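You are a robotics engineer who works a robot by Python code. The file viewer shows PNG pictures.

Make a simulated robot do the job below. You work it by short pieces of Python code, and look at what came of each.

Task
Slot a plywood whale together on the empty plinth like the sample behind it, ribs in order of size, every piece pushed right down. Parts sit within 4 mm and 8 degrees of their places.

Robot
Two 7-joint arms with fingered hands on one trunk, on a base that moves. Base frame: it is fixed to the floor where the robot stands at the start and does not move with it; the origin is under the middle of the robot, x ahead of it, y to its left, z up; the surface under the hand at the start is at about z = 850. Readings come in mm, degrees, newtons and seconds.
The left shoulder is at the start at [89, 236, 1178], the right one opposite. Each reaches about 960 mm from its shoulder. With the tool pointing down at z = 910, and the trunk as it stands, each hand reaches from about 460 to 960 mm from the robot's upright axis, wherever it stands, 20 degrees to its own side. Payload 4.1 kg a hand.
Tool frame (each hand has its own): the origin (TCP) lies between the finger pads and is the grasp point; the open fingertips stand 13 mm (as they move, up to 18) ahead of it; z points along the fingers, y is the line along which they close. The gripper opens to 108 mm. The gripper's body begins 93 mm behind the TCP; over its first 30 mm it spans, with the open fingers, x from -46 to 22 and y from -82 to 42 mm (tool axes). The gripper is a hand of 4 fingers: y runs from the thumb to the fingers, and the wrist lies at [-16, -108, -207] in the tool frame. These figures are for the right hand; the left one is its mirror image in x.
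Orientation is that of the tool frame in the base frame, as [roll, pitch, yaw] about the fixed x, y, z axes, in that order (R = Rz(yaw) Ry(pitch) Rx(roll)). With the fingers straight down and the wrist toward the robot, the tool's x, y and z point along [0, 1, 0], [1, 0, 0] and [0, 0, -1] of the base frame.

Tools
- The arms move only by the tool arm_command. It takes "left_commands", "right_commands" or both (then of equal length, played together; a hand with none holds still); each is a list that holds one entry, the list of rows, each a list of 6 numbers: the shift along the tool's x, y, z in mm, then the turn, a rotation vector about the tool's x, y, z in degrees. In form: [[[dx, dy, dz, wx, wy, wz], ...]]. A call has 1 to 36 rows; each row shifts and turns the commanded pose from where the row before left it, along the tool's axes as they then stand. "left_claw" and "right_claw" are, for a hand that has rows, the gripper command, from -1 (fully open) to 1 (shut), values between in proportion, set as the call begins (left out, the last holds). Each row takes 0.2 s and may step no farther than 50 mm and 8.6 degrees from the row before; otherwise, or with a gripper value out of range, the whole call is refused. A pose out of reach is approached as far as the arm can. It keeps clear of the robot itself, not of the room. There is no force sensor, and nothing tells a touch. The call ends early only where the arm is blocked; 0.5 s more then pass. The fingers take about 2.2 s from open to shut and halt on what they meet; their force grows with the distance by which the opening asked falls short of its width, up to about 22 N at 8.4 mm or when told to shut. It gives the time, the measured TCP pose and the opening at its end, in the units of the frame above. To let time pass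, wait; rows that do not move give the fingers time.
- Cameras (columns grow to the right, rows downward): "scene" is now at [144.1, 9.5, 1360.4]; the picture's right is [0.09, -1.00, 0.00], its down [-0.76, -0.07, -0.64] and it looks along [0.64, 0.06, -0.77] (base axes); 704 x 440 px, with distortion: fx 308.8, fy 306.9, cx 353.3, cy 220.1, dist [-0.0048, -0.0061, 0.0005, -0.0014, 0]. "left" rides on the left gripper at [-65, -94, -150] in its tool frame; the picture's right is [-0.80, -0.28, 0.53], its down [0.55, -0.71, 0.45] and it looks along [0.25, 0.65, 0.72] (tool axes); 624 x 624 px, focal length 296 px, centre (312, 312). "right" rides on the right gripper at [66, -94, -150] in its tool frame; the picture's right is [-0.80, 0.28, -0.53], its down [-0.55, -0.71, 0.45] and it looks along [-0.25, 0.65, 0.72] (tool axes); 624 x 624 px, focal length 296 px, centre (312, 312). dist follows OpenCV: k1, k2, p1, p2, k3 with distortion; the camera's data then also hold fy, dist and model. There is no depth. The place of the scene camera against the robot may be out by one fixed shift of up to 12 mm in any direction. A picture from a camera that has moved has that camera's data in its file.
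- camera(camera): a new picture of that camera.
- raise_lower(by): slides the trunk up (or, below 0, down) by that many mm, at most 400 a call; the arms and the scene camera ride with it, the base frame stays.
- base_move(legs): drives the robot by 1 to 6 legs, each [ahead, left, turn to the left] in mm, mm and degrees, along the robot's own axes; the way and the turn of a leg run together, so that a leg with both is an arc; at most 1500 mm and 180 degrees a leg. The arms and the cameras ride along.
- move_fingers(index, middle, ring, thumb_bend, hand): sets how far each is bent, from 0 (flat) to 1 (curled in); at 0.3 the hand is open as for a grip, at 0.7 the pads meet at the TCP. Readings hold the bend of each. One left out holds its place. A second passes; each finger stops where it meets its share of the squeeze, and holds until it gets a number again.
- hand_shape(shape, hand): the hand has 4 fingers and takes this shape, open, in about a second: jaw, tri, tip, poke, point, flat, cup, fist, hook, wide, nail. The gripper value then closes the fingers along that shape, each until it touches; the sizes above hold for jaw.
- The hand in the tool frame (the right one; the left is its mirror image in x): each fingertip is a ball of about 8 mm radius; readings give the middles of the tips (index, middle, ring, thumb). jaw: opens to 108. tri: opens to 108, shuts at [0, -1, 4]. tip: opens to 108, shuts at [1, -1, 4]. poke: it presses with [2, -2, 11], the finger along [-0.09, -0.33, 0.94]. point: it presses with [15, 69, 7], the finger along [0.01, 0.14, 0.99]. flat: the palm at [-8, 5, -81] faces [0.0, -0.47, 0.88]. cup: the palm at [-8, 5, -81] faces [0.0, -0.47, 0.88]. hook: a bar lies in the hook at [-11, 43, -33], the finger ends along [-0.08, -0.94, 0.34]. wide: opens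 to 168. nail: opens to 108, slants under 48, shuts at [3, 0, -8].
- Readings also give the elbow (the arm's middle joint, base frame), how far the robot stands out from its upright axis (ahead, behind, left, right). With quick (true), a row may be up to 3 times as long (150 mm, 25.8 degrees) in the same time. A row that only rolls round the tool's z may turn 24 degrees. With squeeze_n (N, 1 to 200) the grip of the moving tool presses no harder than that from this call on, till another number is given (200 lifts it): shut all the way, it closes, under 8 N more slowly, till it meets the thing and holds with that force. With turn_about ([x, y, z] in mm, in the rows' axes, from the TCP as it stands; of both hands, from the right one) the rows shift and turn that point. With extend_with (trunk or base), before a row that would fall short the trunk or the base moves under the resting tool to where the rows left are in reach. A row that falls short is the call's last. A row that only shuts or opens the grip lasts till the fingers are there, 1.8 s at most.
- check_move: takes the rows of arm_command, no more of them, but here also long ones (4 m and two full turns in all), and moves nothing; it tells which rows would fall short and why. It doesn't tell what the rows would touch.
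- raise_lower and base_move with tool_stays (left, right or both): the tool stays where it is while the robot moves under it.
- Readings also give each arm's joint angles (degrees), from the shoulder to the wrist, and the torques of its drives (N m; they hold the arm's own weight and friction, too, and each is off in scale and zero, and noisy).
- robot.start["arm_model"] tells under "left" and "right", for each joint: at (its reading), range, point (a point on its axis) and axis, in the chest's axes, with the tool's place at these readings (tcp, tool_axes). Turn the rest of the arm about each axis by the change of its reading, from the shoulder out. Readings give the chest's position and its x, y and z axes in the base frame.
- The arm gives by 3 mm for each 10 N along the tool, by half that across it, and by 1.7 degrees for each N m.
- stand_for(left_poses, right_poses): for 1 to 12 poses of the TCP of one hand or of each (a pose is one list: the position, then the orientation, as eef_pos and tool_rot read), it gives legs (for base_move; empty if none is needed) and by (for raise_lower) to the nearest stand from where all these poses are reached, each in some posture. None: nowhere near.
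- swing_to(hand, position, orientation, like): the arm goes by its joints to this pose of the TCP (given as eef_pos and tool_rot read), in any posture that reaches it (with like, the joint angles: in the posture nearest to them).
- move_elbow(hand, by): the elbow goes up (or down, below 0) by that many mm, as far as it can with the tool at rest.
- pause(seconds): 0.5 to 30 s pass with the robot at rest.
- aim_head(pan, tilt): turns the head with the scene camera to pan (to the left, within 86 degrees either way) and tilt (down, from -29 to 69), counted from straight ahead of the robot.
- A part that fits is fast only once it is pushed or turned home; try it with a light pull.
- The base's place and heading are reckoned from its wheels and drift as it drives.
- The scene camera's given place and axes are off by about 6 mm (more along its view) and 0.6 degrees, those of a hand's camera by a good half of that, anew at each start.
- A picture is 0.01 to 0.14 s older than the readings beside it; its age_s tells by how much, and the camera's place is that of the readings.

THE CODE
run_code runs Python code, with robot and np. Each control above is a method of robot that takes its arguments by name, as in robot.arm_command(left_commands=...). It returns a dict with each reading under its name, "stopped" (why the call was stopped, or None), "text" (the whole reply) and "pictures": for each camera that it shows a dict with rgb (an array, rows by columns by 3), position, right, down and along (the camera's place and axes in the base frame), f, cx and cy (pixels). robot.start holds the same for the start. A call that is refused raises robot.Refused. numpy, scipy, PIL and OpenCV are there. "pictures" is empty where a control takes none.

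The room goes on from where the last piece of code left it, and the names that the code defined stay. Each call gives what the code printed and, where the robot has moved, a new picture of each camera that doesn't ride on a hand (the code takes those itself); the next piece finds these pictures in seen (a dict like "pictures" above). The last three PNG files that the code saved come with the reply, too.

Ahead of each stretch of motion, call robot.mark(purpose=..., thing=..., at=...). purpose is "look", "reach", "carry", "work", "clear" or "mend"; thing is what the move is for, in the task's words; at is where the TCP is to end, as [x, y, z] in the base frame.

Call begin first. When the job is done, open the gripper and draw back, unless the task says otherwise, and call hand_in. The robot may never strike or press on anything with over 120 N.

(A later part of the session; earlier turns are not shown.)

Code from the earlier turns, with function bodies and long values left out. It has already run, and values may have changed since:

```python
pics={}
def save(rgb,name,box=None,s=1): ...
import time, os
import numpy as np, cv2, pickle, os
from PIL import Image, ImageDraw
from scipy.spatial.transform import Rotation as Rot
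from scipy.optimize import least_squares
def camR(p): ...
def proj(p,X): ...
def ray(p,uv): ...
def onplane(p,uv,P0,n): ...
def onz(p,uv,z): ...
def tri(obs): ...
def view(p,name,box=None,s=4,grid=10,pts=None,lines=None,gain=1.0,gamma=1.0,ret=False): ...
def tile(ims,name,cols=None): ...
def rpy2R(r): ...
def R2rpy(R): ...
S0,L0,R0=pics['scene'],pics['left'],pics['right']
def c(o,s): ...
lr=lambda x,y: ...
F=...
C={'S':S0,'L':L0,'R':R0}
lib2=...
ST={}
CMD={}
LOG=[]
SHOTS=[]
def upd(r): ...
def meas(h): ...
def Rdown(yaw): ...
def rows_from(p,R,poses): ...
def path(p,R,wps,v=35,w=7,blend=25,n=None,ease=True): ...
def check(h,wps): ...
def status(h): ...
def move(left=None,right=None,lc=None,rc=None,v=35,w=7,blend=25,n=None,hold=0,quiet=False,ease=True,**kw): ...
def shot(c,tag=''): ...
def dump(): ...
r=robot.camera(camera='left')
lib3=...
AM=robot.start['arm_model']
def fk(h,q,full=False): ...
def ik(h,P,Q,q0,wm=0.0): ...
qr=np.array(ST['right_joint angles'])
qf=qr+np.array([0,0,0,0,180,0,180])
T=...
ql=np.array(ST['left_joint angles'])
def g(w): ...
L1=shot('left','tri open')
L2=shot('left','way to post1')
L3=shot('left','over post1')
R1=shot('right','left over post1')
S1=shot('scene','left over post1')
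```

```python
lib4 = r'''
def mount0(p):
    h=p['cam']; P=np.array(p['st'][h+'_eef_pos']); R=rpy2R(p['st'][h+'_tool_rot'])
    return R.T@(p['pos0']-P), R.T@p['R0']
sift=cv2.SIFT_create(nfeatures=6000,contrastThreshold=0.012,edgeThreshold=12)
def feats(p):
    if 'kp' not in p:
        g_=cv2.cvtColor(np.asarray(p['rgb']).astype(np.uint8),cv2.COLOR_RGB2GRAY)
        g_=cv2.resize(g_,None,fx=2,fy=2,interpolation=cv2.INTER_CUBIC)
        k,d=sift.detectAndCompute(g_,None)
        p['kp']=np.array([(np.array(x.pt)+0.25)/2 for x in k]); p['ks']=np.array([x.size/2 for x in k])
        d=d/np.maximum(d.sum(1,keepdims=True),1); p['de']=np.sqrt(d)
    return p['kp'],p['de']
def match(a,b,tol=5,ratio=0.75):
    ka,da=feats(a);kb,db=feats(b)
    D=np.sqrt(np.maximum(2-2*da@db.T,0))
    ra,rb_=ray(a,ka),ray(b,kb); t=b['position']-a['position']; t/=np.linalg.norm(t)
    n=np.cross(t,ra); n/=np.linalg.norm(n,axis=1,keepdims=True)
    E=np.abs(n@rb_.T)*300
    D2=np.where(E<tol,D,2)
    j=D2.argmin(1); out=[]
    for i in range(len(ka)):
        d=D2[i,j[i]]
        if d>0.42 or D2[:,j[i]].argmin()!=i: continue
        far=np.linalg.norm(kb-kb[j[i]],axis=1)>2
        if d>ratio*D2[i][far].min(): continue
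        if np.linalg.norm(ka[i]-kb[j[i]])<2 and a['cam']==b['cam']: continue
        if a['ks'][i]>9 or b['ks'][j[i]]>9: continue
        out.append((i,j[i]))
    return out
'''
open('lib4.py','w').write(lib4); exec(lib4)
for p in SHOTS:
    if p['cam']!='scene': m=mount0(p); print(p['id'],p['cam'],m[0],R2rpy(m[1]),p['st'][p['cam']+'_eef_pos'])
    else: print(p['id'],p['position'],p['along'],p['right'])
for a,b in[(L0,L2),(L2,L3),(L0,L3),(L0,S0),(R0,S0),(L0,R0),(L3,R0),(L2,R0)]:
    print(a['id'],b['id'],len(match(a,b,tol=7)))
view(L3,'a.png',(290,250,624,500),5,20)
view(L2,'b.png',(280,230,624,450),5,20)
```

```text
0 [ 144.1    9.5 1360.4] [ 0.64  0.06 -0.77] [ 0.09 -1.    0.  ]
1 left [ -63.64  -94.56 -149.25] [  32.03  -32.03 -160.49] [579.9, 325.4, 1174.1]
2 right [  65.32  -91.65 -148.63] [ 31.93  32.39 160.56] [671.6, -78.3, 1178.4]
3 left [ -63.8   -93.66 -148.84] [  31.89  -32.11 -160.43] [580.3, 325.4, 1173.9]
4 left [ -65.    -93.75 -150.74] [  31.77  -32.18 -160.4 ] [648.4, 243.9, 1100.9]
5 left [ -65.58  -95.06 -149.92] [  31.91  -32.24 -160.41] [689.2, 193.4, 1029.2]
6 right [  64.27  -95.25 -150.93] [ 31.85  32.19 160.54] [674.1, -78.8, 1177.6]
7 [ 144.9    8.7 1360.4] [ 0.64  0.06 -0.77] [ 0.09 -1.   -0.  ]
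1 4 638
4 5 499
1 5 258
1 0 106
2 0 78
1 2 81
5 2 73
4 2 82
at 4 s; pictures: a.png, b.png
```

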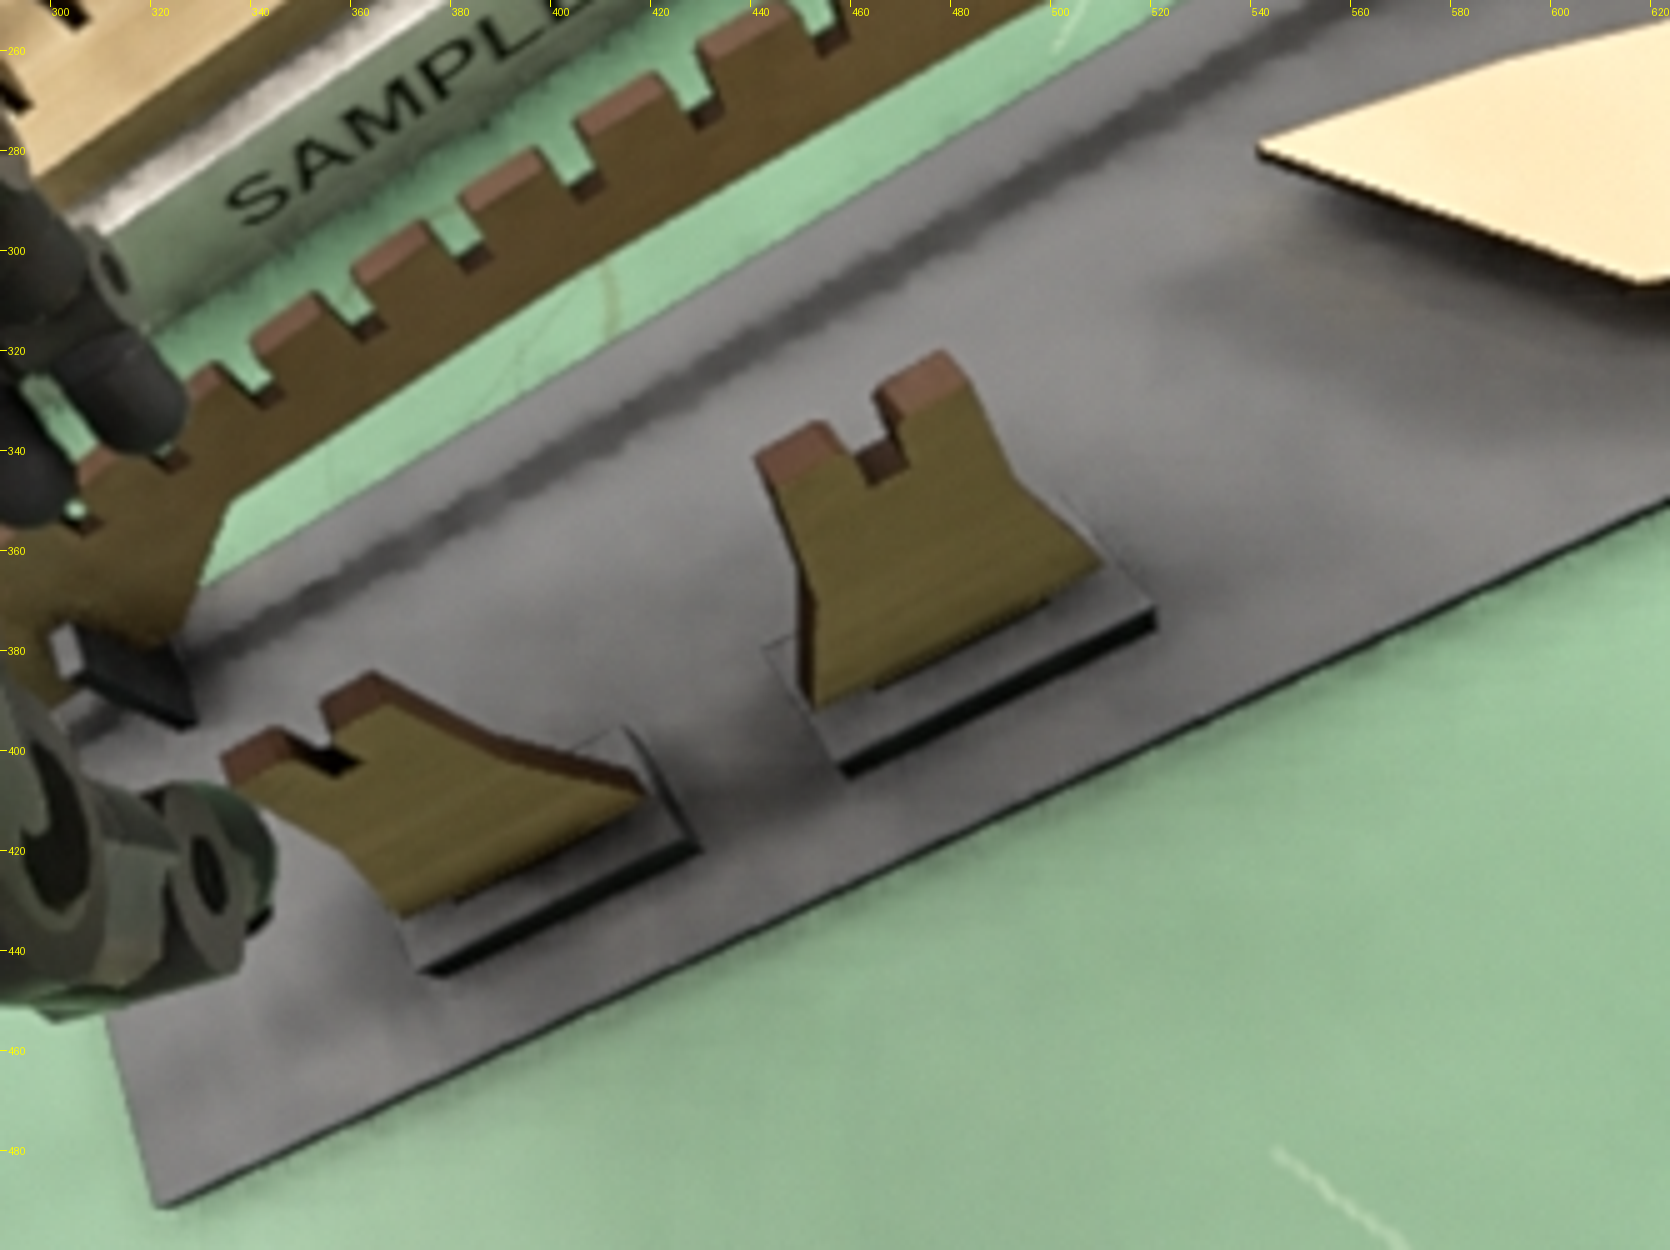

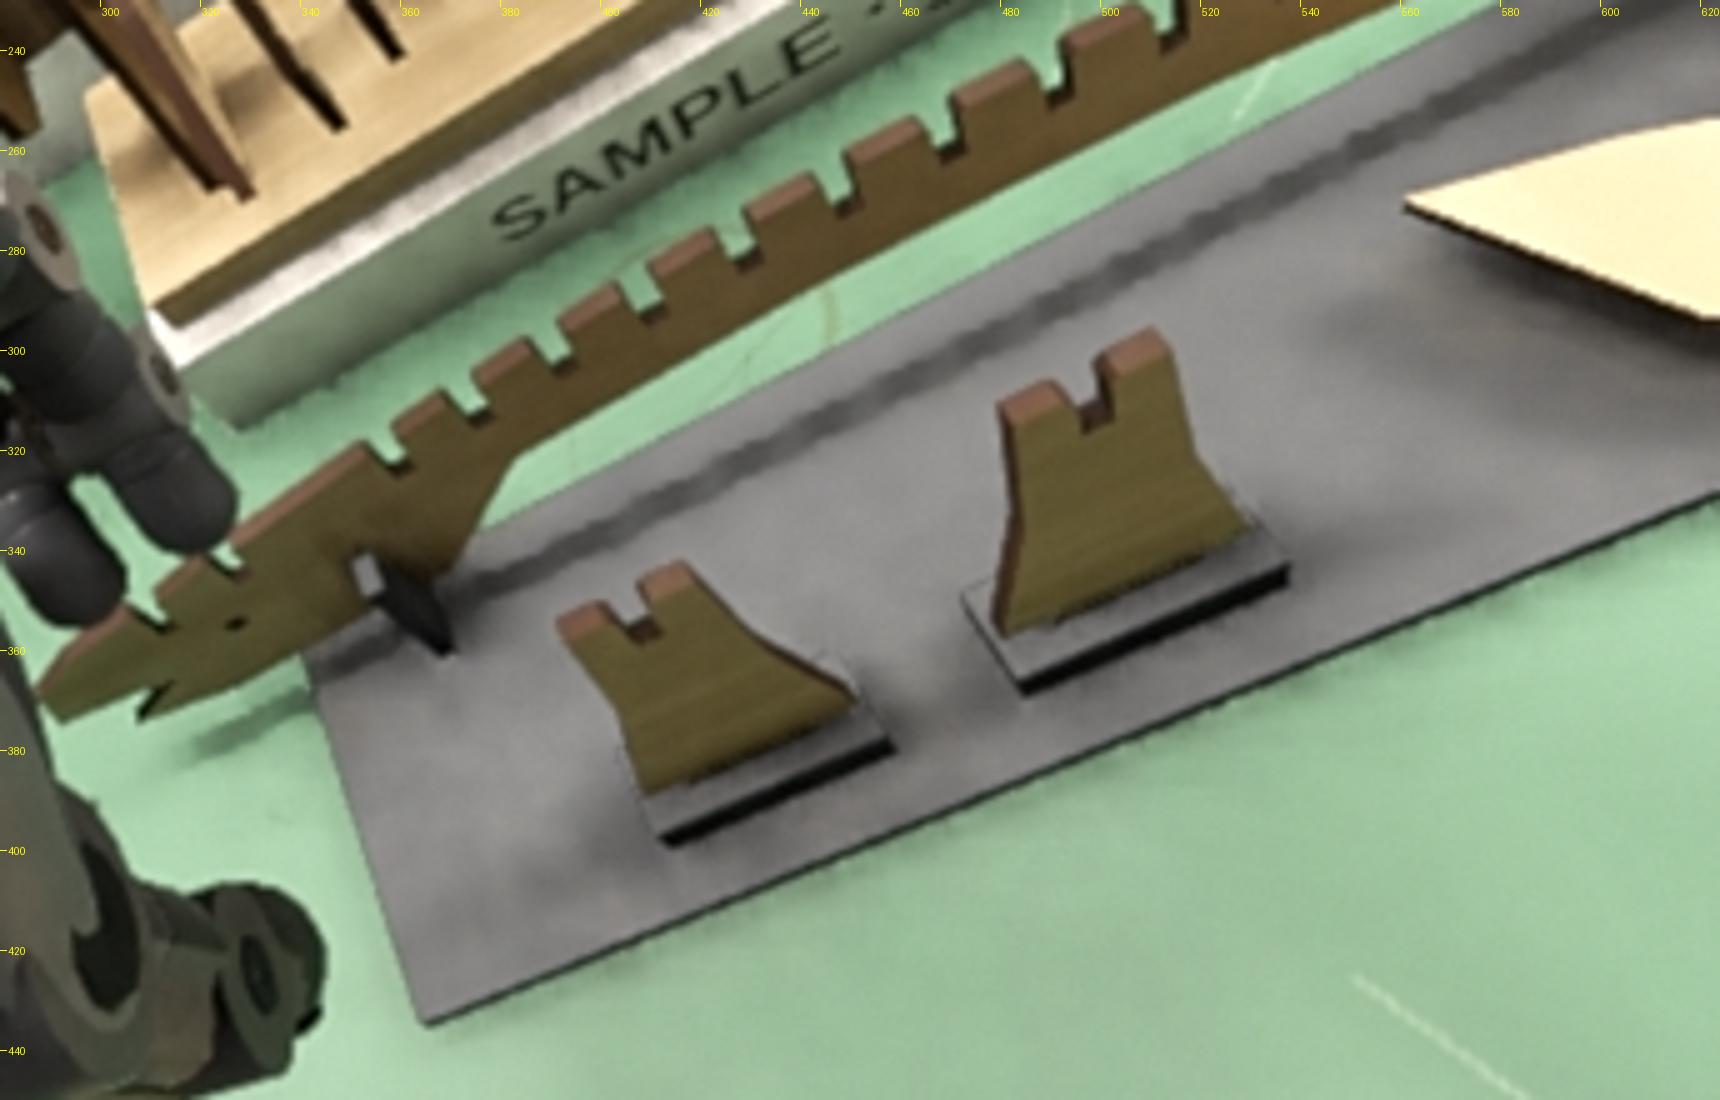

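```python
for p in SHOTS: print(p['id'],p['cam'],p['pos0'],R2rpy(p['R0']).round(3))
def shift_between(a,b):
    ka,da=feats(a);kb,db=feats(b)
    D=np.sqrt(np.maximum(2-2*da@db.T,0)); j=D.argmin(1); ok=(D.min(1)<0.25)&(np.linalg.norm(kb[j]-ka,axis=1)<4)
    d=kb[j][ok]-ka[ok]; return ok.sum(),np.median(d,0),np.percentile(np.abs(d),75,axis=0)
print(shift_between(L0,L1),shift_between(R0,R1),shift_between(S0,S1))
for s,c_ in LOG: print(s['left_eef_pos'],s['right_eef_pos'],s['chest position'],s['right_joint angles'], fk('left',s['left_joint angles'])[0])
print(os.listdir('pics')[:20])
```

```text
0 scene [ 144.1    9.5 1360.4] [-140.1    -0.03  -84.71]
1 left [ 485.6  261.5 1323.4] [-148.12   32.09 -109.59]
2 right [ 580.1  -13.4 1327.3] [-148.14  -32.26  -70.43]
3 left [ 486.9  261.6 1322.9] [-148.22   32.08 -109.63]
4 left [ 549.6  187.3 1251.8] [-148.34   32.15 -114.65]
5 left [ 585.7  143.3 1179.5] [-148.47   32.23 -118.89]
6 right [ 579.   -14.7 1328.7] [-148.26  -32.16  -70.39]
7 scene [ 144.9    8.7 1360.4] [-140.13    0.01  -84.7 ]
(np.int64(1928), array([-0.02, -0.01]), array([0.34, 0.38])) (np.int64(1865), array([-0.25, -0.32]), array([0.53, 0.58])) (np.int64(1278), array([-0.08, -0.  ]), array([0.47, 0.3 ]))
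[648.4, 243.9, 1100.9] [671.6, -78.7, 1178.6] [5.6, 2.3, 1167.7] [91.8, 46.3, -49.7, 85.7, -113.8, 96.0, -127.0] [ 643.24  241.48 1104.45]
[689.2, 193.4, 1029.2] [674.1, -78.8, 1177.6] [5.9, 0.2, 1168.3] [91.8, 46.3, -49.7, 85.8, -113.8, 96.0, -127.0] [ 684.66  192.08 1032.15]
['001_scene.png', '021_right.json', '022_scene.json', '004_right.png', '023_scene.png', '004_right.json', '000_scene.png', '000_left.json', '014_scene.json', '016_left.json', '000_left.png', '003_left.json', '002_scene.png', '000_scene.json', '020_left.png', '021_right.png', '018_left.png', '014_scene.png', '000_right.png', '020_left.json']
at 4 s; pictures: none, as the robot has not moved
```

```python
lib5 = r'''
import scipy.sparse as sps, scipy.sparse.linalg as spl
NOM={}
def setnom():
    for h in('left','right'):
        ms=[mount0(p) for p in SHOTS if p['cam']==h]
        t=np.array([-65,-94,-150.]) if h=='left' else np.array([65.5,-94,-150.])
        if len(ms)>8: t=np.mean([m[0] for m in ms],0)
        NOM[h]=(t,Rot.from_matrix([m[1] for m in ms]).mean().as_matrix())
def readpose(p):
    h=p['cam']
    if h=='scene': return p['pos0'],p['R0']
    P=np.array(p['st'][h+'_eef_pos']); R=rpy2R(p['st'][h+'_tool_rot'])
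    t,M=NOM[h]
    return (P+R@t+p['pos0'])/2, Rot.from_matrix([R@M,p['R0']]).mean().as_matrix()
MERR={h:np.zeros(6) for h in('left','right','scene')}   # camera-frame shift, rotvec(rad)
INTR={h:np.zeros(3) for h in('left','right','scene')}
def priorpose(p,e=None):
    t,R=readpose(p); e=MERR[p['cam']] if e is None else e
    return t+R@e[:3], R@Rot.from_rotvec(e[3:]).as_matrix()
def recal(p):
    if 'f0' not in p: p['f0']=(p['f'],p.get('fy',p['f']),p['cx'],p['cy'])
    d=INTR[p['cam']]; p['f']=p['f0'][0]+d[0]; p['fy']=p['f0'][1]+d[0]; p['cx']=p['f0'][2]+d[1]; p['cy']=p['f0'][3]+d[2]
    if not p.get('ba'): p['position'],p['R']=priorpose(p)
def tool_of(p):
    h=p['cam']; e=MERR[h]; t,M=NOM[h]
    R=p['R']@Rot.from_rotvec(e[3:]).as_matrix().T; c_=p['position']-R@e[:3]
    Rt=R@M.T; return c_-Rt@t,Rt
HANDMASK={'left':np.array([[0,285],[185,218],[235,222],[300,262],[335,335],[352,425],[335,455],[250,468],[165,405],[30,545],[0,590]])}
HANDMASK['right']=HANDMASK['left']*[-1,1]+[624,0]
def inpoly(poly,uv):
    x,y=uv[:,0][:,None],uv[:,1][:,None]; a=np.asarray(poly,float); b=np.roll(a,-1,0)
    c_=((a[:,1]>y)!=(b[:,1]>y))&(x<(b[:,0]-a[:,0])*(y-a[:,1])/(b[:,1]-a[:,1]+1e-12)+a[:,0])
    return c_.sum(1)%2==1
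MATCH={}
def tracks(shots,pairs,tol):
    par={}
    def find(x):
        while par.setdefault(x,x)!=x: par[x]=par[par[x]]; x=par[x]
        return x
    for a,b in pairs:
        if (a['id'],b['id']) not in MATCH: MATCH[a['id'],b['id']]=match(a,b,tol)
        for i,j in MATCH[a['id'],b['id']]:
            ka=(a['id'],)+tuple(a['kp'][i].round(2)); kb=(b['id'],)+tuple(b['kp'][j].round(2))
            par[find(ka)]=find(kb)
    G={}
    for k in list(par): G.setdefault(find(k),[]).append(k)
    out=[]
    for v in G.values():
        if len({k[0] for k in v})<len(v): continue
        v=[k for k in v if SHOTS[k[0]]['cam']=='scene' or not inpoly(HANDMASK[SHOTS[k[0]]['cam']],np.array([k[1:]]))[0]]
        if len(v)>=2: out.append([(k[0],np.array(k[1:])) for k in v])
    return out
def lintri(obs):
    A=np.zeros((3,3));b=np.zeros(3)
    for i,uv in obs:
        p=SHOTS[i]; d=ray(p,uv)[0]; M=np.eye(3)-np.outer(d,d); A+=M; b+=M@p['position']
    w=np.linalg.eigvalsh(A)[0]
    return np.linalg.solve(A+1e-9*np.eye(3),b),w
def skew(Y):
    S=np.zeros((len(Y),3,3)); S[:,0,1]=-Y[:,2];S[:,0,2]=Y[:,1];S[:,1,0]=Y[:,2];S[:,1,2]=-Y[:,0];S[:,2,0]=-Y[:,1];S[:,2,1]=Y[:,0]; return S
def projJ(p,X):
    Y=(X-p['position'])@p['R']; uv=proj(p,X); z=Y[:,2]
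    A=np.zeros((len(X),2,3)); A[:,0,0]=p['f']/z; A[:,0,2]=-p['f']*Y[:,0]/z**2; A[:,1,1]=p['fy']/z; A[:,1,2]=-p['fy']*Y[:,1]/z**2
    JX=A@p['R'].T; Jc=np.concatenate([-JX,A@skew(Y)],2)
    Ji=np.zeros((len(X),2,3)); Ji[:,:,0]=Y[:,:2]/z[:,None]; Ji[:,0,1]=1; Ji[:,1,2]=1
    return uv,JX,Jc,Ji
CAMS=['left','right','scene']
def ba(shots,trk,iters=12,sig=0.35,gate=6,verbose=True):
    global MAP
    idx={p['id']:k for k,p in enumerate(shots)}; T=[];X=[]
    for t in trk:
        t=[o for o in t if o[0] in idx]
        if len(t)<2: continue
        x,w=lintri(t)
        if w<1e-4: continue
        if min((x-SHOTS[i]['position'])@SHOTS[i]['R'][:,2] for i,_ in t)<120: continue
        if max(np.linalg.norm(proj(SHOTS[i],x)[0]-uv) for i,uv in t)>gate: continue
        T.append(t);X.append(x)
    X=np.array(X); ns=len(shots); n0=6*ns+27; N=n0+3*len(X)
    O={p['id']:([],[]) for p in shots}
    for j,t in enumerate(T):
        for i,uv in t: O[i][0].append(j);O[i][1].append(uv)
    for it in range(iters):
        rows=[];cols=[];vals=[];res=[];r0=0;allr={}
        def add(J,c_,r0):
            n,m=J.shape; rows.append(np.repeat(np.arange(n)+r0,m)); cols.append(np.broadcast_to(c_,(n,m)).ravel()); vals.append(J.ravel())
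        for k,p in enumerate(shots):
            ci=CAMS.index(p['cam']); j=np.array(O[p['id']][0],int)
            if len(j):
                uv,JX,Jc,Ji=projJ(p,X[j]); r=uv-np.array(O[p['id']][1]); e=np.linalg.norm(r,axis=1); allr[p['id']]=e
                c_=max(0.6,3*0.6**it); w=np.sqrt(1/(1+(e/c_)**2))/sig
                W=w[:,None,None]
                add((Jc*W).reshape(-1,6),np.arange(6)+6*k,r0); add((Ji*W).reshape(-1,3),np.arange(3)+6*ns+18+3*ci,r0)
                add((JX*W).reshape(-1,3),np.repeat(n0+3*j[:,None]+np.arange(3),2,0),r0)
                res.append((r*w[:,None]).ravel()); r0+=2*len(j)
            t,R=priorpose(p); s=np.r_[[1/0.6]*3,[1/np.radians(0.07)]*3]
            r=np.r_[R.T@(p['position']-t),Rot.from_matrix(R.T@p['R']).as_rotvec()]
            J=np.eye(6); J[:3,:3]=R.T
            add(J*s[:,None],np.arange(6)+6*k,r0); add(-np.diag(s),np.arange(6)+6*ns+6*ci,r0); res.append(r*s); r0+=6
        for ci,h in enumerate(CAMS):
            s=np.r_[[1/(9 if h=='scene' else 2.5)]*3,[1/np.radians(0.5 if h=='scene' else 0.3)]*3]
            add(np.diag(s),np.arange(6)+6*ns+6*ci,r0); res.append(MERR[h]*s); r0+=6
            s=np.array([1/0.3,1/0.3,1/0.3]) if h!='scene' else np.array([1/1.,1/1.,1/1.])
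            add(np.diag(s),np.arange(3)+6*ns+18+3*ci,r0); res.append(INTR[h]*s); r0+=3
        J=sps.csr_matrix((np.concatenate(vals),(np.concatenate(rows),np.concatenate(cols))),shape=(r0,N)); r=np.concatenate(res)
        H=(J.T@J).tocsr(); gq=J.T@r
        A=H[:n0,:n0].toarray(); B=H[:n0,n0:]; D=sps.bsr_matrix(H[n0:,n0:]+1e-7*sps.eye(N-n0),blocksize=(3,3)); D.sort_indices()
        Di=sps.bsr_matrix((np.linalg.inv(D.data),D.indices,D.indptr),shape=D.shape).tocsr()
        S=A-(B@Di@B.T).toarray(); dc=-np.linalg.solve(S,gq[:n0]-B@(Di@gq[n0:])); dx=-Di@(gq[n0:]+B.T@dc)
        X=X+dx.reshape(-1,3)
        for ci,h in enumerate(CAMS): MERR[h]=MERR[h]+dc[6*ns+6*ci:][:6]; INTR[h]=INTR[h]+dc[6*ns+18+3*ci:][:3]
        for k,p in enumerate(shots):
            p['position']=p['position']+dc[6*k:6*k+3]; p['R']=p['R']@Rot.from_rotvec(dc[6*k+3:6*k+6]).as_matrix(); p['ba']=True
        for p in SHOTS: recal(p)
    sd=np.sqrt(np.diag(np.linalg.inv(S)))
    MAP=(X,T)
    if verbose:
        print('points',len(X))
        for ci,h in enumerate(CAMS): print(h,MERR[h][:3],np.degrees(MERR[h][3:]),'sd',sd[6*ns+6*ci:][:3],np.degrees(sd[6*ns+6*ci+3:][:3]),INTR[h])
        if verbose>1:
          for p in shots:
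            t,R=priorpose(p); e=allr.get(p['id'],np.zeros(1)); print(p['id'],p['cam'],len(e),'med %.2f'%np.median(e),p['position']-t,Rot.from_matrix(p['R']@R.T).as_rotvec(degrees=True))
'''
open('lib5.py','w').write(lib5); exec(lib5)
setnom()
for p in SHOTS: recal(p)
import itertools
def allpairs(shots,maxd=1e9): return [(a,b) for a,b in itertools.combinations(shots,2) if 25<np.linalg.norm(a['position']-b['position'])<maxd]
MAN=[[({'S':0,'L':1,'R':2}[k],uv) for k,uv in o.items()] for n_,o in F.items() if n_ not in('spot2','rr1tip','forkL')]
t0=time.time()
ba(SHOTS,tracks(SHOTS,allpairs(SHOTS),8)+MAN,gate=8)
MATCH.clear()
ba(SHOTS,tracks(SHOTS,allpairs(SHOTS),2)+MAN,gate=2.5,verbose=2); print(time.time()-t0)
for k,o in F.items():
    X,r=tri([(C[c_],uv) for c_,uv in o.items()])
    print(k,X.round(1),np.abs(r).max().round(1),end='; ')
```

```text
points 1295
left [-0.38 -0.62  3.08] [-0.14 -0.04 -0.26] sd [1.8  1.76 1.83] [0.17 0.15 0.16] [-0.04  0.06 -0.14]
right [-0.03  1.21 -1.81] [-0.17 -0.3   0.16] sd [1.76 1.77 1.75] [0.15 0.16 0.18] [-0.1   0.12 -0.06]
scene [ -2.56  -7.34 -10.76] [-0.09 -0.15  0.35] sd [2.08 2.31 2.31] [0.17 0.16 0.18] [ 1.08  0.04 -0.53]
points 1467
left [-0.07 -0.53  2.89] [-0.09 -0.06 -0.25] sd [1.79 1.75 1.82] [0.16 0.15 0.16] [-0.04  0.2  -0.02]
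right [ 0.13  1.2  -1.93] [-0.12 -0.28  0.14] sd [1.75 1.77 1.74] [0.15 0.15 0.18] [-0.03  0.16 -0.27]
scene [-3.46 -7.1  -9.01] [ 0.01 -0.11  0.37] sd [2.   2.19 2.15] [0.17 0.15 0.17] [ 0.33 -0.19 -0.86]
0 scene 273 med 0.23 [0.27 0.23 0.17] [ 0.    0.01 -0.01]
1 left 741 med 0.17 [ 0.24  0.13 -0.37] [-0.01 -0.01  0.02]
2 right 201 med 0.19 [ 0.09 -0.19 -0.03] [ 0.03  0.   -0.02]
3 left 720 med 0.18 [-0.17  0.06 -0.07] [-0.01 -0.    0.03]
4 left 1025 med 0.18 [-0.26 -0.24  0.37] [ 0.01  0.02 -0.04]
5 left 564 med 0.17 [ 0.31  0.06 -0.04] [ 0.01 -0.02 -0.  ]
6 right 184 med 0.19 [-0.21  0.18  0.08] [-0.01  0.01  0.02]
7 scene 185 med 0.47 [-0.27 -0.21 -0.12] [ 0.   -0.01  0.01]
27.05599570274353
trayFL [681.2 307.8 857.7] 0.1; trayFR [ 607.8 -121.7  858.7] 0.2; trayBR [ 716.2 -139.9  868.9] 0.2; flukeL [705.    9.  886.5] 0.3; flukeR [ 678.9 -120.6  887. ] 0.2; flukeSlot [650.4 -46.9 886.9] 0.1; plBL [548.9 301.1 876.6] 0.2; plFL [441.2 319.8 875.6] 0.0; plslotL [489.  276.  875.3] 0.1; spot1 [579.4 264.8 853.4] 0.0; spot2 [663.6 354.7 853.5] 0.1; spot3 [797.6 378.7 852.1] 0.1; p1topL [689.3 205.2 976.9] 0.1; p1topR [687.  187.1 976.2] 0.2; p2topL [675.2 116.6 974.9] 0.2; p2topR [672.2  98.7 975.2] 0.3; p2botL [675.2 134.5 878.5] 1.3; p2botR [666.5  81.4 878.3] 0.3; p1botL [691.2 223.3 878.7] 0.1; p1botR [682.1 169.6 878.5] 0.3; eye [781.1 288.3 912. ] 0.1; jaw [793.4 337.3 884. ] 0.1; forkL [768.3 248.2 913.2] 0.4; forkR [708.4 -94.7 914.8] 0.2; sPlFL [890.9 259.8 921.2] 1.4; sPlFR [ 820.4 -148.   924.6] 0.1; stab1 [ 933.7  193.4 1083. ] 0.5; stab13 [ 884.6  -87.9 1072.3] 0.7; lrackTopF [510.9 544.9 976.6] 0.5; lr1 [539.7 540.7 998.2] 0.1; lr2 [578.8 531.6 999.5] 0.8; lr3 [ 616.4  523.8 1001.8] 0.2; flipTip [797.5 396.1 900.8] 0.3; rrackTopB [ 701.  -345.2  976.5] 0.1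; rr1 [ 652.4 -337.2  999.4] 0.1; rr2 [ 613.1 -329.5  997.3] 0.1; rr3 [ 573.6 -320.7 1002.4] 0.5; rr1tip [ 661.2 -278.9  867.8] 0.3; tableFL [483.2 676.5 850.5] 0.1;
at 4 s; pictures: none, as the robot has not moved
```

```python
lib6 = r'''
from scipy.ndimage import map_coordinates, gaussian_filter
def Rz(d): return Rot.from_euler('z',d,degrees=True).as_matrix()
def plateR(yaw,tilt=0,roll=0):
    # columns: a (horizontal at yaw), b (up), n=a x b ; tilt about a, roll about n
    a=Rz(yaw)@[1,0,0]; b=np.array([0,0,1.]); M=np.stack([a,b,np.cross(a,b)],1)
    return M@Rot.from_rotvec([tilt,0,roll],degrees=True).as_matrix()
def rect(p,R,t,box,s=5,n=0,grid=10,polys=None,gamma=0.8,gain=1.1):
    a=np.arange(box[0],box[2],1/s)+0.5/s; b=np.arange(box[3],box[1],-1/s)-0.5/s
    A,B=np.meshgrid(a,b); X=t+A.reshape(-1,1)*R[:,0]+B.reshape(-1,1)*R[:,1]+n*R[:,2]
    uv=proj(p,X).reshape(A.shape+(2,)).astype(np.float32)-0.5
    im=cv2.remap(np.asarray(p['rgb']).astype(np.uint8),uv[...,0],uv[...,1],cv2.INTER_CUBIC)
    im=Image.fromarray((np.clip((im/255.*gain)**gamma,0,1)*255).astype(np.uint8)); d=ImageDraw.Draw(im)
    T=lambda u,v:((u-box[0])*s,(box[3]-v)*s)
    if grid:
        for u in range((int(box[0])//grid+1)*grid,int(box[2]),grid):
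            x,_=T(u,0); d.line([(x,0),(x,6)],fill=(255,255,0)); d.text((x+2,6),str(u),fill=(255,255,0))
        for v in range((int(box[1])//grid+1)*grid,int(box[3]),grid):
            _,y=T(0,v); d.line([(0,y),(6,y)],fill=(255,255,0)); d.text((8,y-5),str(v),fill=(255,255,0))
    for L in polys or []:
        L=list(L); d.line([T(*q) for q in L+L[:1]],fill=(255,0,0),width=1)
    return im
def prism(poly,R,t,th,name='',skip=(),solid=True,only=None,wood=True):
    poly=np.asarray(poly,float); n=len(poly)
    P=t+poly@R[:,:2].T; V=np.r_[P+R[:,2]*th/2,P-R[:,2]*th/2]
    E=[(i,(i+1)%n) for i in range(n) if i not in skip]
    if only!='front':
        E+=[(n+i,n+(i+1)%n) for i in range(n) if i not in skip]
        E+=[(i,n+i) for i in range(n) if not(i in skip and (i-1)%n in skip)]
    if only=='none': E=[]
    return dict(poly=poly,R=R,t=np.asarray(t,float),th=th,V=V,E=np.array(E,int).reshape(-1,2),name=name,solid=solid,wood=wood)
def occluded(cam,X,objs,eps=0.25):
    D=cam-X; L=np.linalg.norm(D,axis=1,keepdims=True); X=X+D/L*eps; occ=np.zeros(len(X),bool)
    for o in objs:
        if not o['solid']: continue
        A=(X-o['t'])@o['R']; B=(cam-o['t'])@o['R']; d=B-A; h=o['th']/2-0.01
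        dz=np.where(np.abs(d[:,2])<1e-9,1e-9,d[:,2]); t1=(-h-A[:,2])/dz; t2=(h-A[:,2])/dz
        lo=np.maximum(np.minimum(t1,t2),0); hi=np.minimum(np.maximum(t1,t2),1); m=np.where((hi>lo)&~occ)[0]
        if not len(m): continue
        a=A[m,:2]+d[m,:2]*lo[m,None]; b=A[m,:2]+d[m,:2]*hi[m,None]
        P=o['poly']; Q=np.roll(P,-1,0); hit=inpoly(P,(a+b)/2)
        r=(b-a)[:,None]; s=(Q-P)[None]; w=P[None]-a[:,None]
        den=r[...,0]*s[...,1]-r[...,1]*s[...,0]; den=np.where(np.abs(den)<1e-12,1e-12,den)
        tt=(w[...,0]*s[...,1]-w[...,1]*s[...,0])/den; uu=(w[...,0]*r[...,1]-w[...,1]*r[...,0])/den
        hit|=((tt>1e-3)&(tt<1)&(uu>0)&(uu<1)).any(1)
        occ[m[hit]]=True
    return occ
def samples(p,objs,step=1.5,margin=1.2,mask=True):
    S=[]
    for k,o in enumerate(objs):
        if not len(o['E']): continue
        z=(o['V']-p['position'])@p['R'][:,2]; uv=proj(p,o['V']); n=len(o['poly'])
        for i,j in o['E']:
            if min(z[i],z[j])<30: continue
            L=np.linalg.norm(uv[i]-uv[j])
            if L<2*margin+0.3 or L>3000: continue
            if j==i+n:
                P=o['poly']; d1=P[i]-P[i-1]; d2=P[(i+1)%n]-P[i]
                ang=abs(np.degrees(np.arctan2(d1[0]*d2[1]-d1[1]*d2[0],d1@d2)))
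                if ang<40: continue
            m=max(int((L-2*margin)/(step if L<60 else step*1.6)),1)
            for s in (margin+(np.arange(m)+0.5)/m*(L-2*margin))/L:
                S.append((k,i,j,s*z[i]/(s*z[i]+(1-s)*z[j])))
    if not S: return None
    S=np.array(S); X,Dn=spts(objs,S,True); uv=proj(p,X); H,W=p['rgb'].shape[:2]
    ok=(uv[:,0]>3)&(uv[:,0]<W-3)&(uv[:,1]>3)&(uv[:,1]<H-3)
    if mask:
        for M in p.get('mask',[HANDMASK[p['cam']]] if p['cam']!='scene' else []): ok&=~inpoly(M,uv)
    S,X,Dn,uv=S[ok],X[ok],Dn[ok],uv[ok]
    if not len(S): return None
    ok=~occluded(p['position'],X,objs)
    for a,b,r in p.get('caps',[]): ok&=~cap_occ(p['position'],X,a,b,r)
    S,X,Dn,uv=S[ok],X[ok],Dn[ok],uv[ok]
    if not len(S): return None
    T=proj(p,X+Dn*1e-3)-uv; T/=np.linalg.norm(T,axis=1,keepdims=True)
    return S,uv,np.stack([-T[:,1],T[:,0]],1)
def cap_occ(cam,X,a,b,r):
    occ=np.zeros(len(X),bool); D=X-cam; L=np.linalg.norm(D,axis=1); D=D/L[:,None]
    for s in np.linspace(0,1,10):
        c_=a+(b-a)*s-cam; t=D@c_; d2=c_@c_-t*t
        occ|=(d2<r*r)&(t-np.sqrt(np.maximum(r*r-d2,0))<L)
    return occ
def spts(objs,S,dirs=False):
    off=np.cumsum([0]+[len(o['V']) for o in objs]); V=np.concatenate([o['V'] for o in objs]); k=S[:,0].astype(int)
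    A=V[off[k]+S[:,1].astype(int)]; B=V[off[k]+S[:,2].astype(int)]; X=A+(B-A)*S[:,3:4]
    return (X,B-A) if dirs else X
def edges(p,objs,k=3,close=1.8,thr=3.0):
    r=samples(p,objs)
    if r is None: return None
    S,uv,N=r; T=np.stack([N[:,1],-N[:,0]],1)
    from scipy.spatial import cKDTree
    pr=cKDTree(uv).query_pairs(close+1.5,output_type='ndarray'); bad=np.zeros(len(S),bool)
    if len(pr):
        i,j=pr.T; d=uv[j]-uv[i]; dn=np.abs((d*N[i]).sum(1)); dt=np.abs((d*T[i]).sum(1))
        b=(dn>0.35)&(dn<close)&(dt<1.3)&(np.abs((N[i]*N[j]).sum(1))>0.8); bad[i[b]]=True; bad[j[b]]=True
    if 'sm' not in p: p['sm']=[gaussian_filter((np.asarray(p['rgb'])[...,c_]/255.)**0.85*255,0.5).astype(np.float32) for c_ in range(3)]
    s=np.arange(-k-1,k+1.01,0.25); prof=0
    for dt in(-0.6,0,0.6):
        Q=uv[:,None]+N[:,None]*s[None,:,None]+T[:,None]*dt-0.5
        prof=prof+np.stack([cv2.remap(im,Q[...,0].astype(np.float32),Q[...,1].astype(np.float32),cv2.INTER_CUBIC,borderMode=cv2.BORDER_REPLICATE) for im in p['sm']],-1)/3
    G=np.linalg.norm(prof[:,4:]-prof[:,:-4],axis=2); s=s[2:-2]
    pk=(G[:,1:-1]>=G[:,:-2])&(G[:,1:-1]>G[:,2:])&(G[:,1:-1]>thr*1.7)
    sc=np.where(pk,np.sqrt(G[:,1:-1])*np.exp(-0.5*(s[1:-1]/(0.6*k))**2),0); j=sc.argmax(1)+1; ok=(sc.max(1)>0)&~bad; I=np.arange(len(S))
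    a,b,c_=G[I,j-1],G[I,j],G[I,j+1]; d=s[j]+0.25*0.5*(a-c_)/np.minimum(a-2*b+c_,-1e-6)
    w=np.clip(b/25,0.25,1)
    return S[ok],(uv+N*d[:,None])[ok],N[ok],w[ok]
PAR={}
def fit(build,free,shots,freecam=(),ks=(4,3,2,1.5,1.5),prior=None,camsd=(0.5,0.05),sig=0.6,verbose=True,extra=None,close=1.8):
    # build(P,p)->objs ; free: names ; prior: name->(mean,sd)
    prior=prior or {}; P=dict(PAR); P0=dict(PAR); nf=len(free); fc=[p['id'] for p in freecam]
    base={p['id']:(p['position'].copy(),p['R'].copy()) for p in freecam}; N=nf+6*len(fc)
    for k in ks:
        M={p['id']:edges(p,build(P,p),k,close) for p in shots}
        for it in range(3):
            H=np.zeros((N,N)); gq=np.zeros(N); stat={}
            for p in shots:
                m=M[p['id']]
                if m is None or not len(m[0]): continue
                S,uv,Nn,w=m; X=spts(build(P,p),S); q,JX,Jc,_=projJ(p,X); r=((q-uv)*Nn).sum(1); J=np.zeros((len(r),N)); JXn=np.einsum('ni,nij->nj',Nn,JX)
                for i,f in enumerate(free):
                    Q=dict(P); Q[f]+=0.01; J[:,i]=((spts(build(Q,p),S)-X)*JXn).sum(1)/0.01
                if p['id'] in fc: i=nf+6*fc.index(p['id']); J[:,i:i+6]=np.einsum('ni,nij->nj',Nn,Jc)
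                W=w/(1+(r/(0.25*k))**2)/sig**2
                H+=J.T@(J*W[:,None]); gq+=J.T@(r*W); stat[p['id']]=(len(r),round(float(np.median(np.abs(r))),2))
            for i,f in enumerate(free):
                mu,sd=prior.get(f,(P0[f],8)); H[i,i]+=1/sd**2; gq[i]+=(P[f]-mu)/sd**2
            if extra is not None:
                r=np.asarray(extra(P)); J=np.zeros((len(r),N))
                for i,f in enumerate(free):
                    Q=dict(P); Q[f]+=0.01; J[:,i]=(np.asarray(extra(Q))-r)/0.01
                H+=J.T@J; gq+=J.T@r
            for j,p in enumerate(freecam):
                t,R=base[p['id']]; i=nf+6*j; s=np.r_[[1/camsd[0]**2]*3,[1/np.radians(camsd[1])**2]*3]
                H[i:i+6,i:i+6]+=np.diag(s); gq[i:i+6]+=s*np.r_[p['position']-t,Rot.from_matrix(R.T@p['R']).as_rotvec()]
            d=-np.linalg.solve(H,gq)
            for i,f in enumerate(free): P[f]+=d[i]
            for j,p in enumerate(freecam):
                i=nf+6*j; p['position']=p['position']+d[i:i+3]; p['R']=p['R']@Rot.from_rotvec(d[i+3:i+6]).as_matrix(); p['ba']=True
    sd=np.sqrt(np.diag(np.linalg.inv(H))); PAR.update(P)
    if verbose:
        print(' '.join('%s=%.2f(%.2f)'%(f,P[f],sd[i]) for i,f in enumerate(free))); print('  n,med',stat)
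        for p in freecam:
            t,R=base[p['id']]; print('  cam',p['id'],p['position']-t,Rot.from_matrix(p['R']@R.T).as_rotvec(degrees=True))
    return dict(zip(free,sd))
def overlay(p,objs,box=None,s=4,pad=12,gamma=0.8,gain=1.0,only=None,size=None):
    r=samples(p,objs,step=1.2,margin=0.2)
    uv=r[1] if r is not None else np.zeros((0,2))
    if box is None:
        q=uv if only is None else np.concatenate([proj(p,o['V']) for o in objs if o['name'] in only])
        H,W=p['rgb'].shape[:2]; box=(max(q[:,0].min()-pad,0),max(q[:,1].min()-pad,0),min(q[:,0].max()+pad,W),min(q[:,1].max()+pad,H))
    box=tuple(int(round(b)) for b in box)
    if size: s=size/max(box[2]-box[0],box[3]-box[1])
    im=view(p,'',box,s,20,gamma=gamma,gain=gain,ret=True); d=ImageDraw.Draw(im)
    for u,v in uv:
        x,y=(u-box[0])*s,(v-box[1])*s; d.ellipse([x-0.8,y-0.8,x+0.8,y+0.8],fill=(255,0,255))
    return im
'''
open('lib6.py','w').write(lib6); exec(lib6)
Rp=plateR(-99.5)
print(Rp)
t1=np.array([688.9,196,878.5]); t2=np.array([673.6,107.6,878.5])
tile([rect(p,Rp,t,(-40,-15,40,110),5,n=3) for t in(t1,t2) for p in(L2,S0)],'a.png')
ts=np.array([778.5,246.5,858])
tile([rect(p,Rp,ts,(-120,0,200,100),5.5,n=3) for p in(S0,L0,L2)],'b.png',1)
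tile([rect(p,Rp,ts,(170,0,490,100),5.5,n=3) for p in(S0,R0,L3)],'c.png',1)
```

```text
[[-0.17  0.   -0.99]
 [-0.99  0.    0.17]
 [ 0.    1.    0.  ]]
at 4 s; pictures: a.png, b.png, c.png
```

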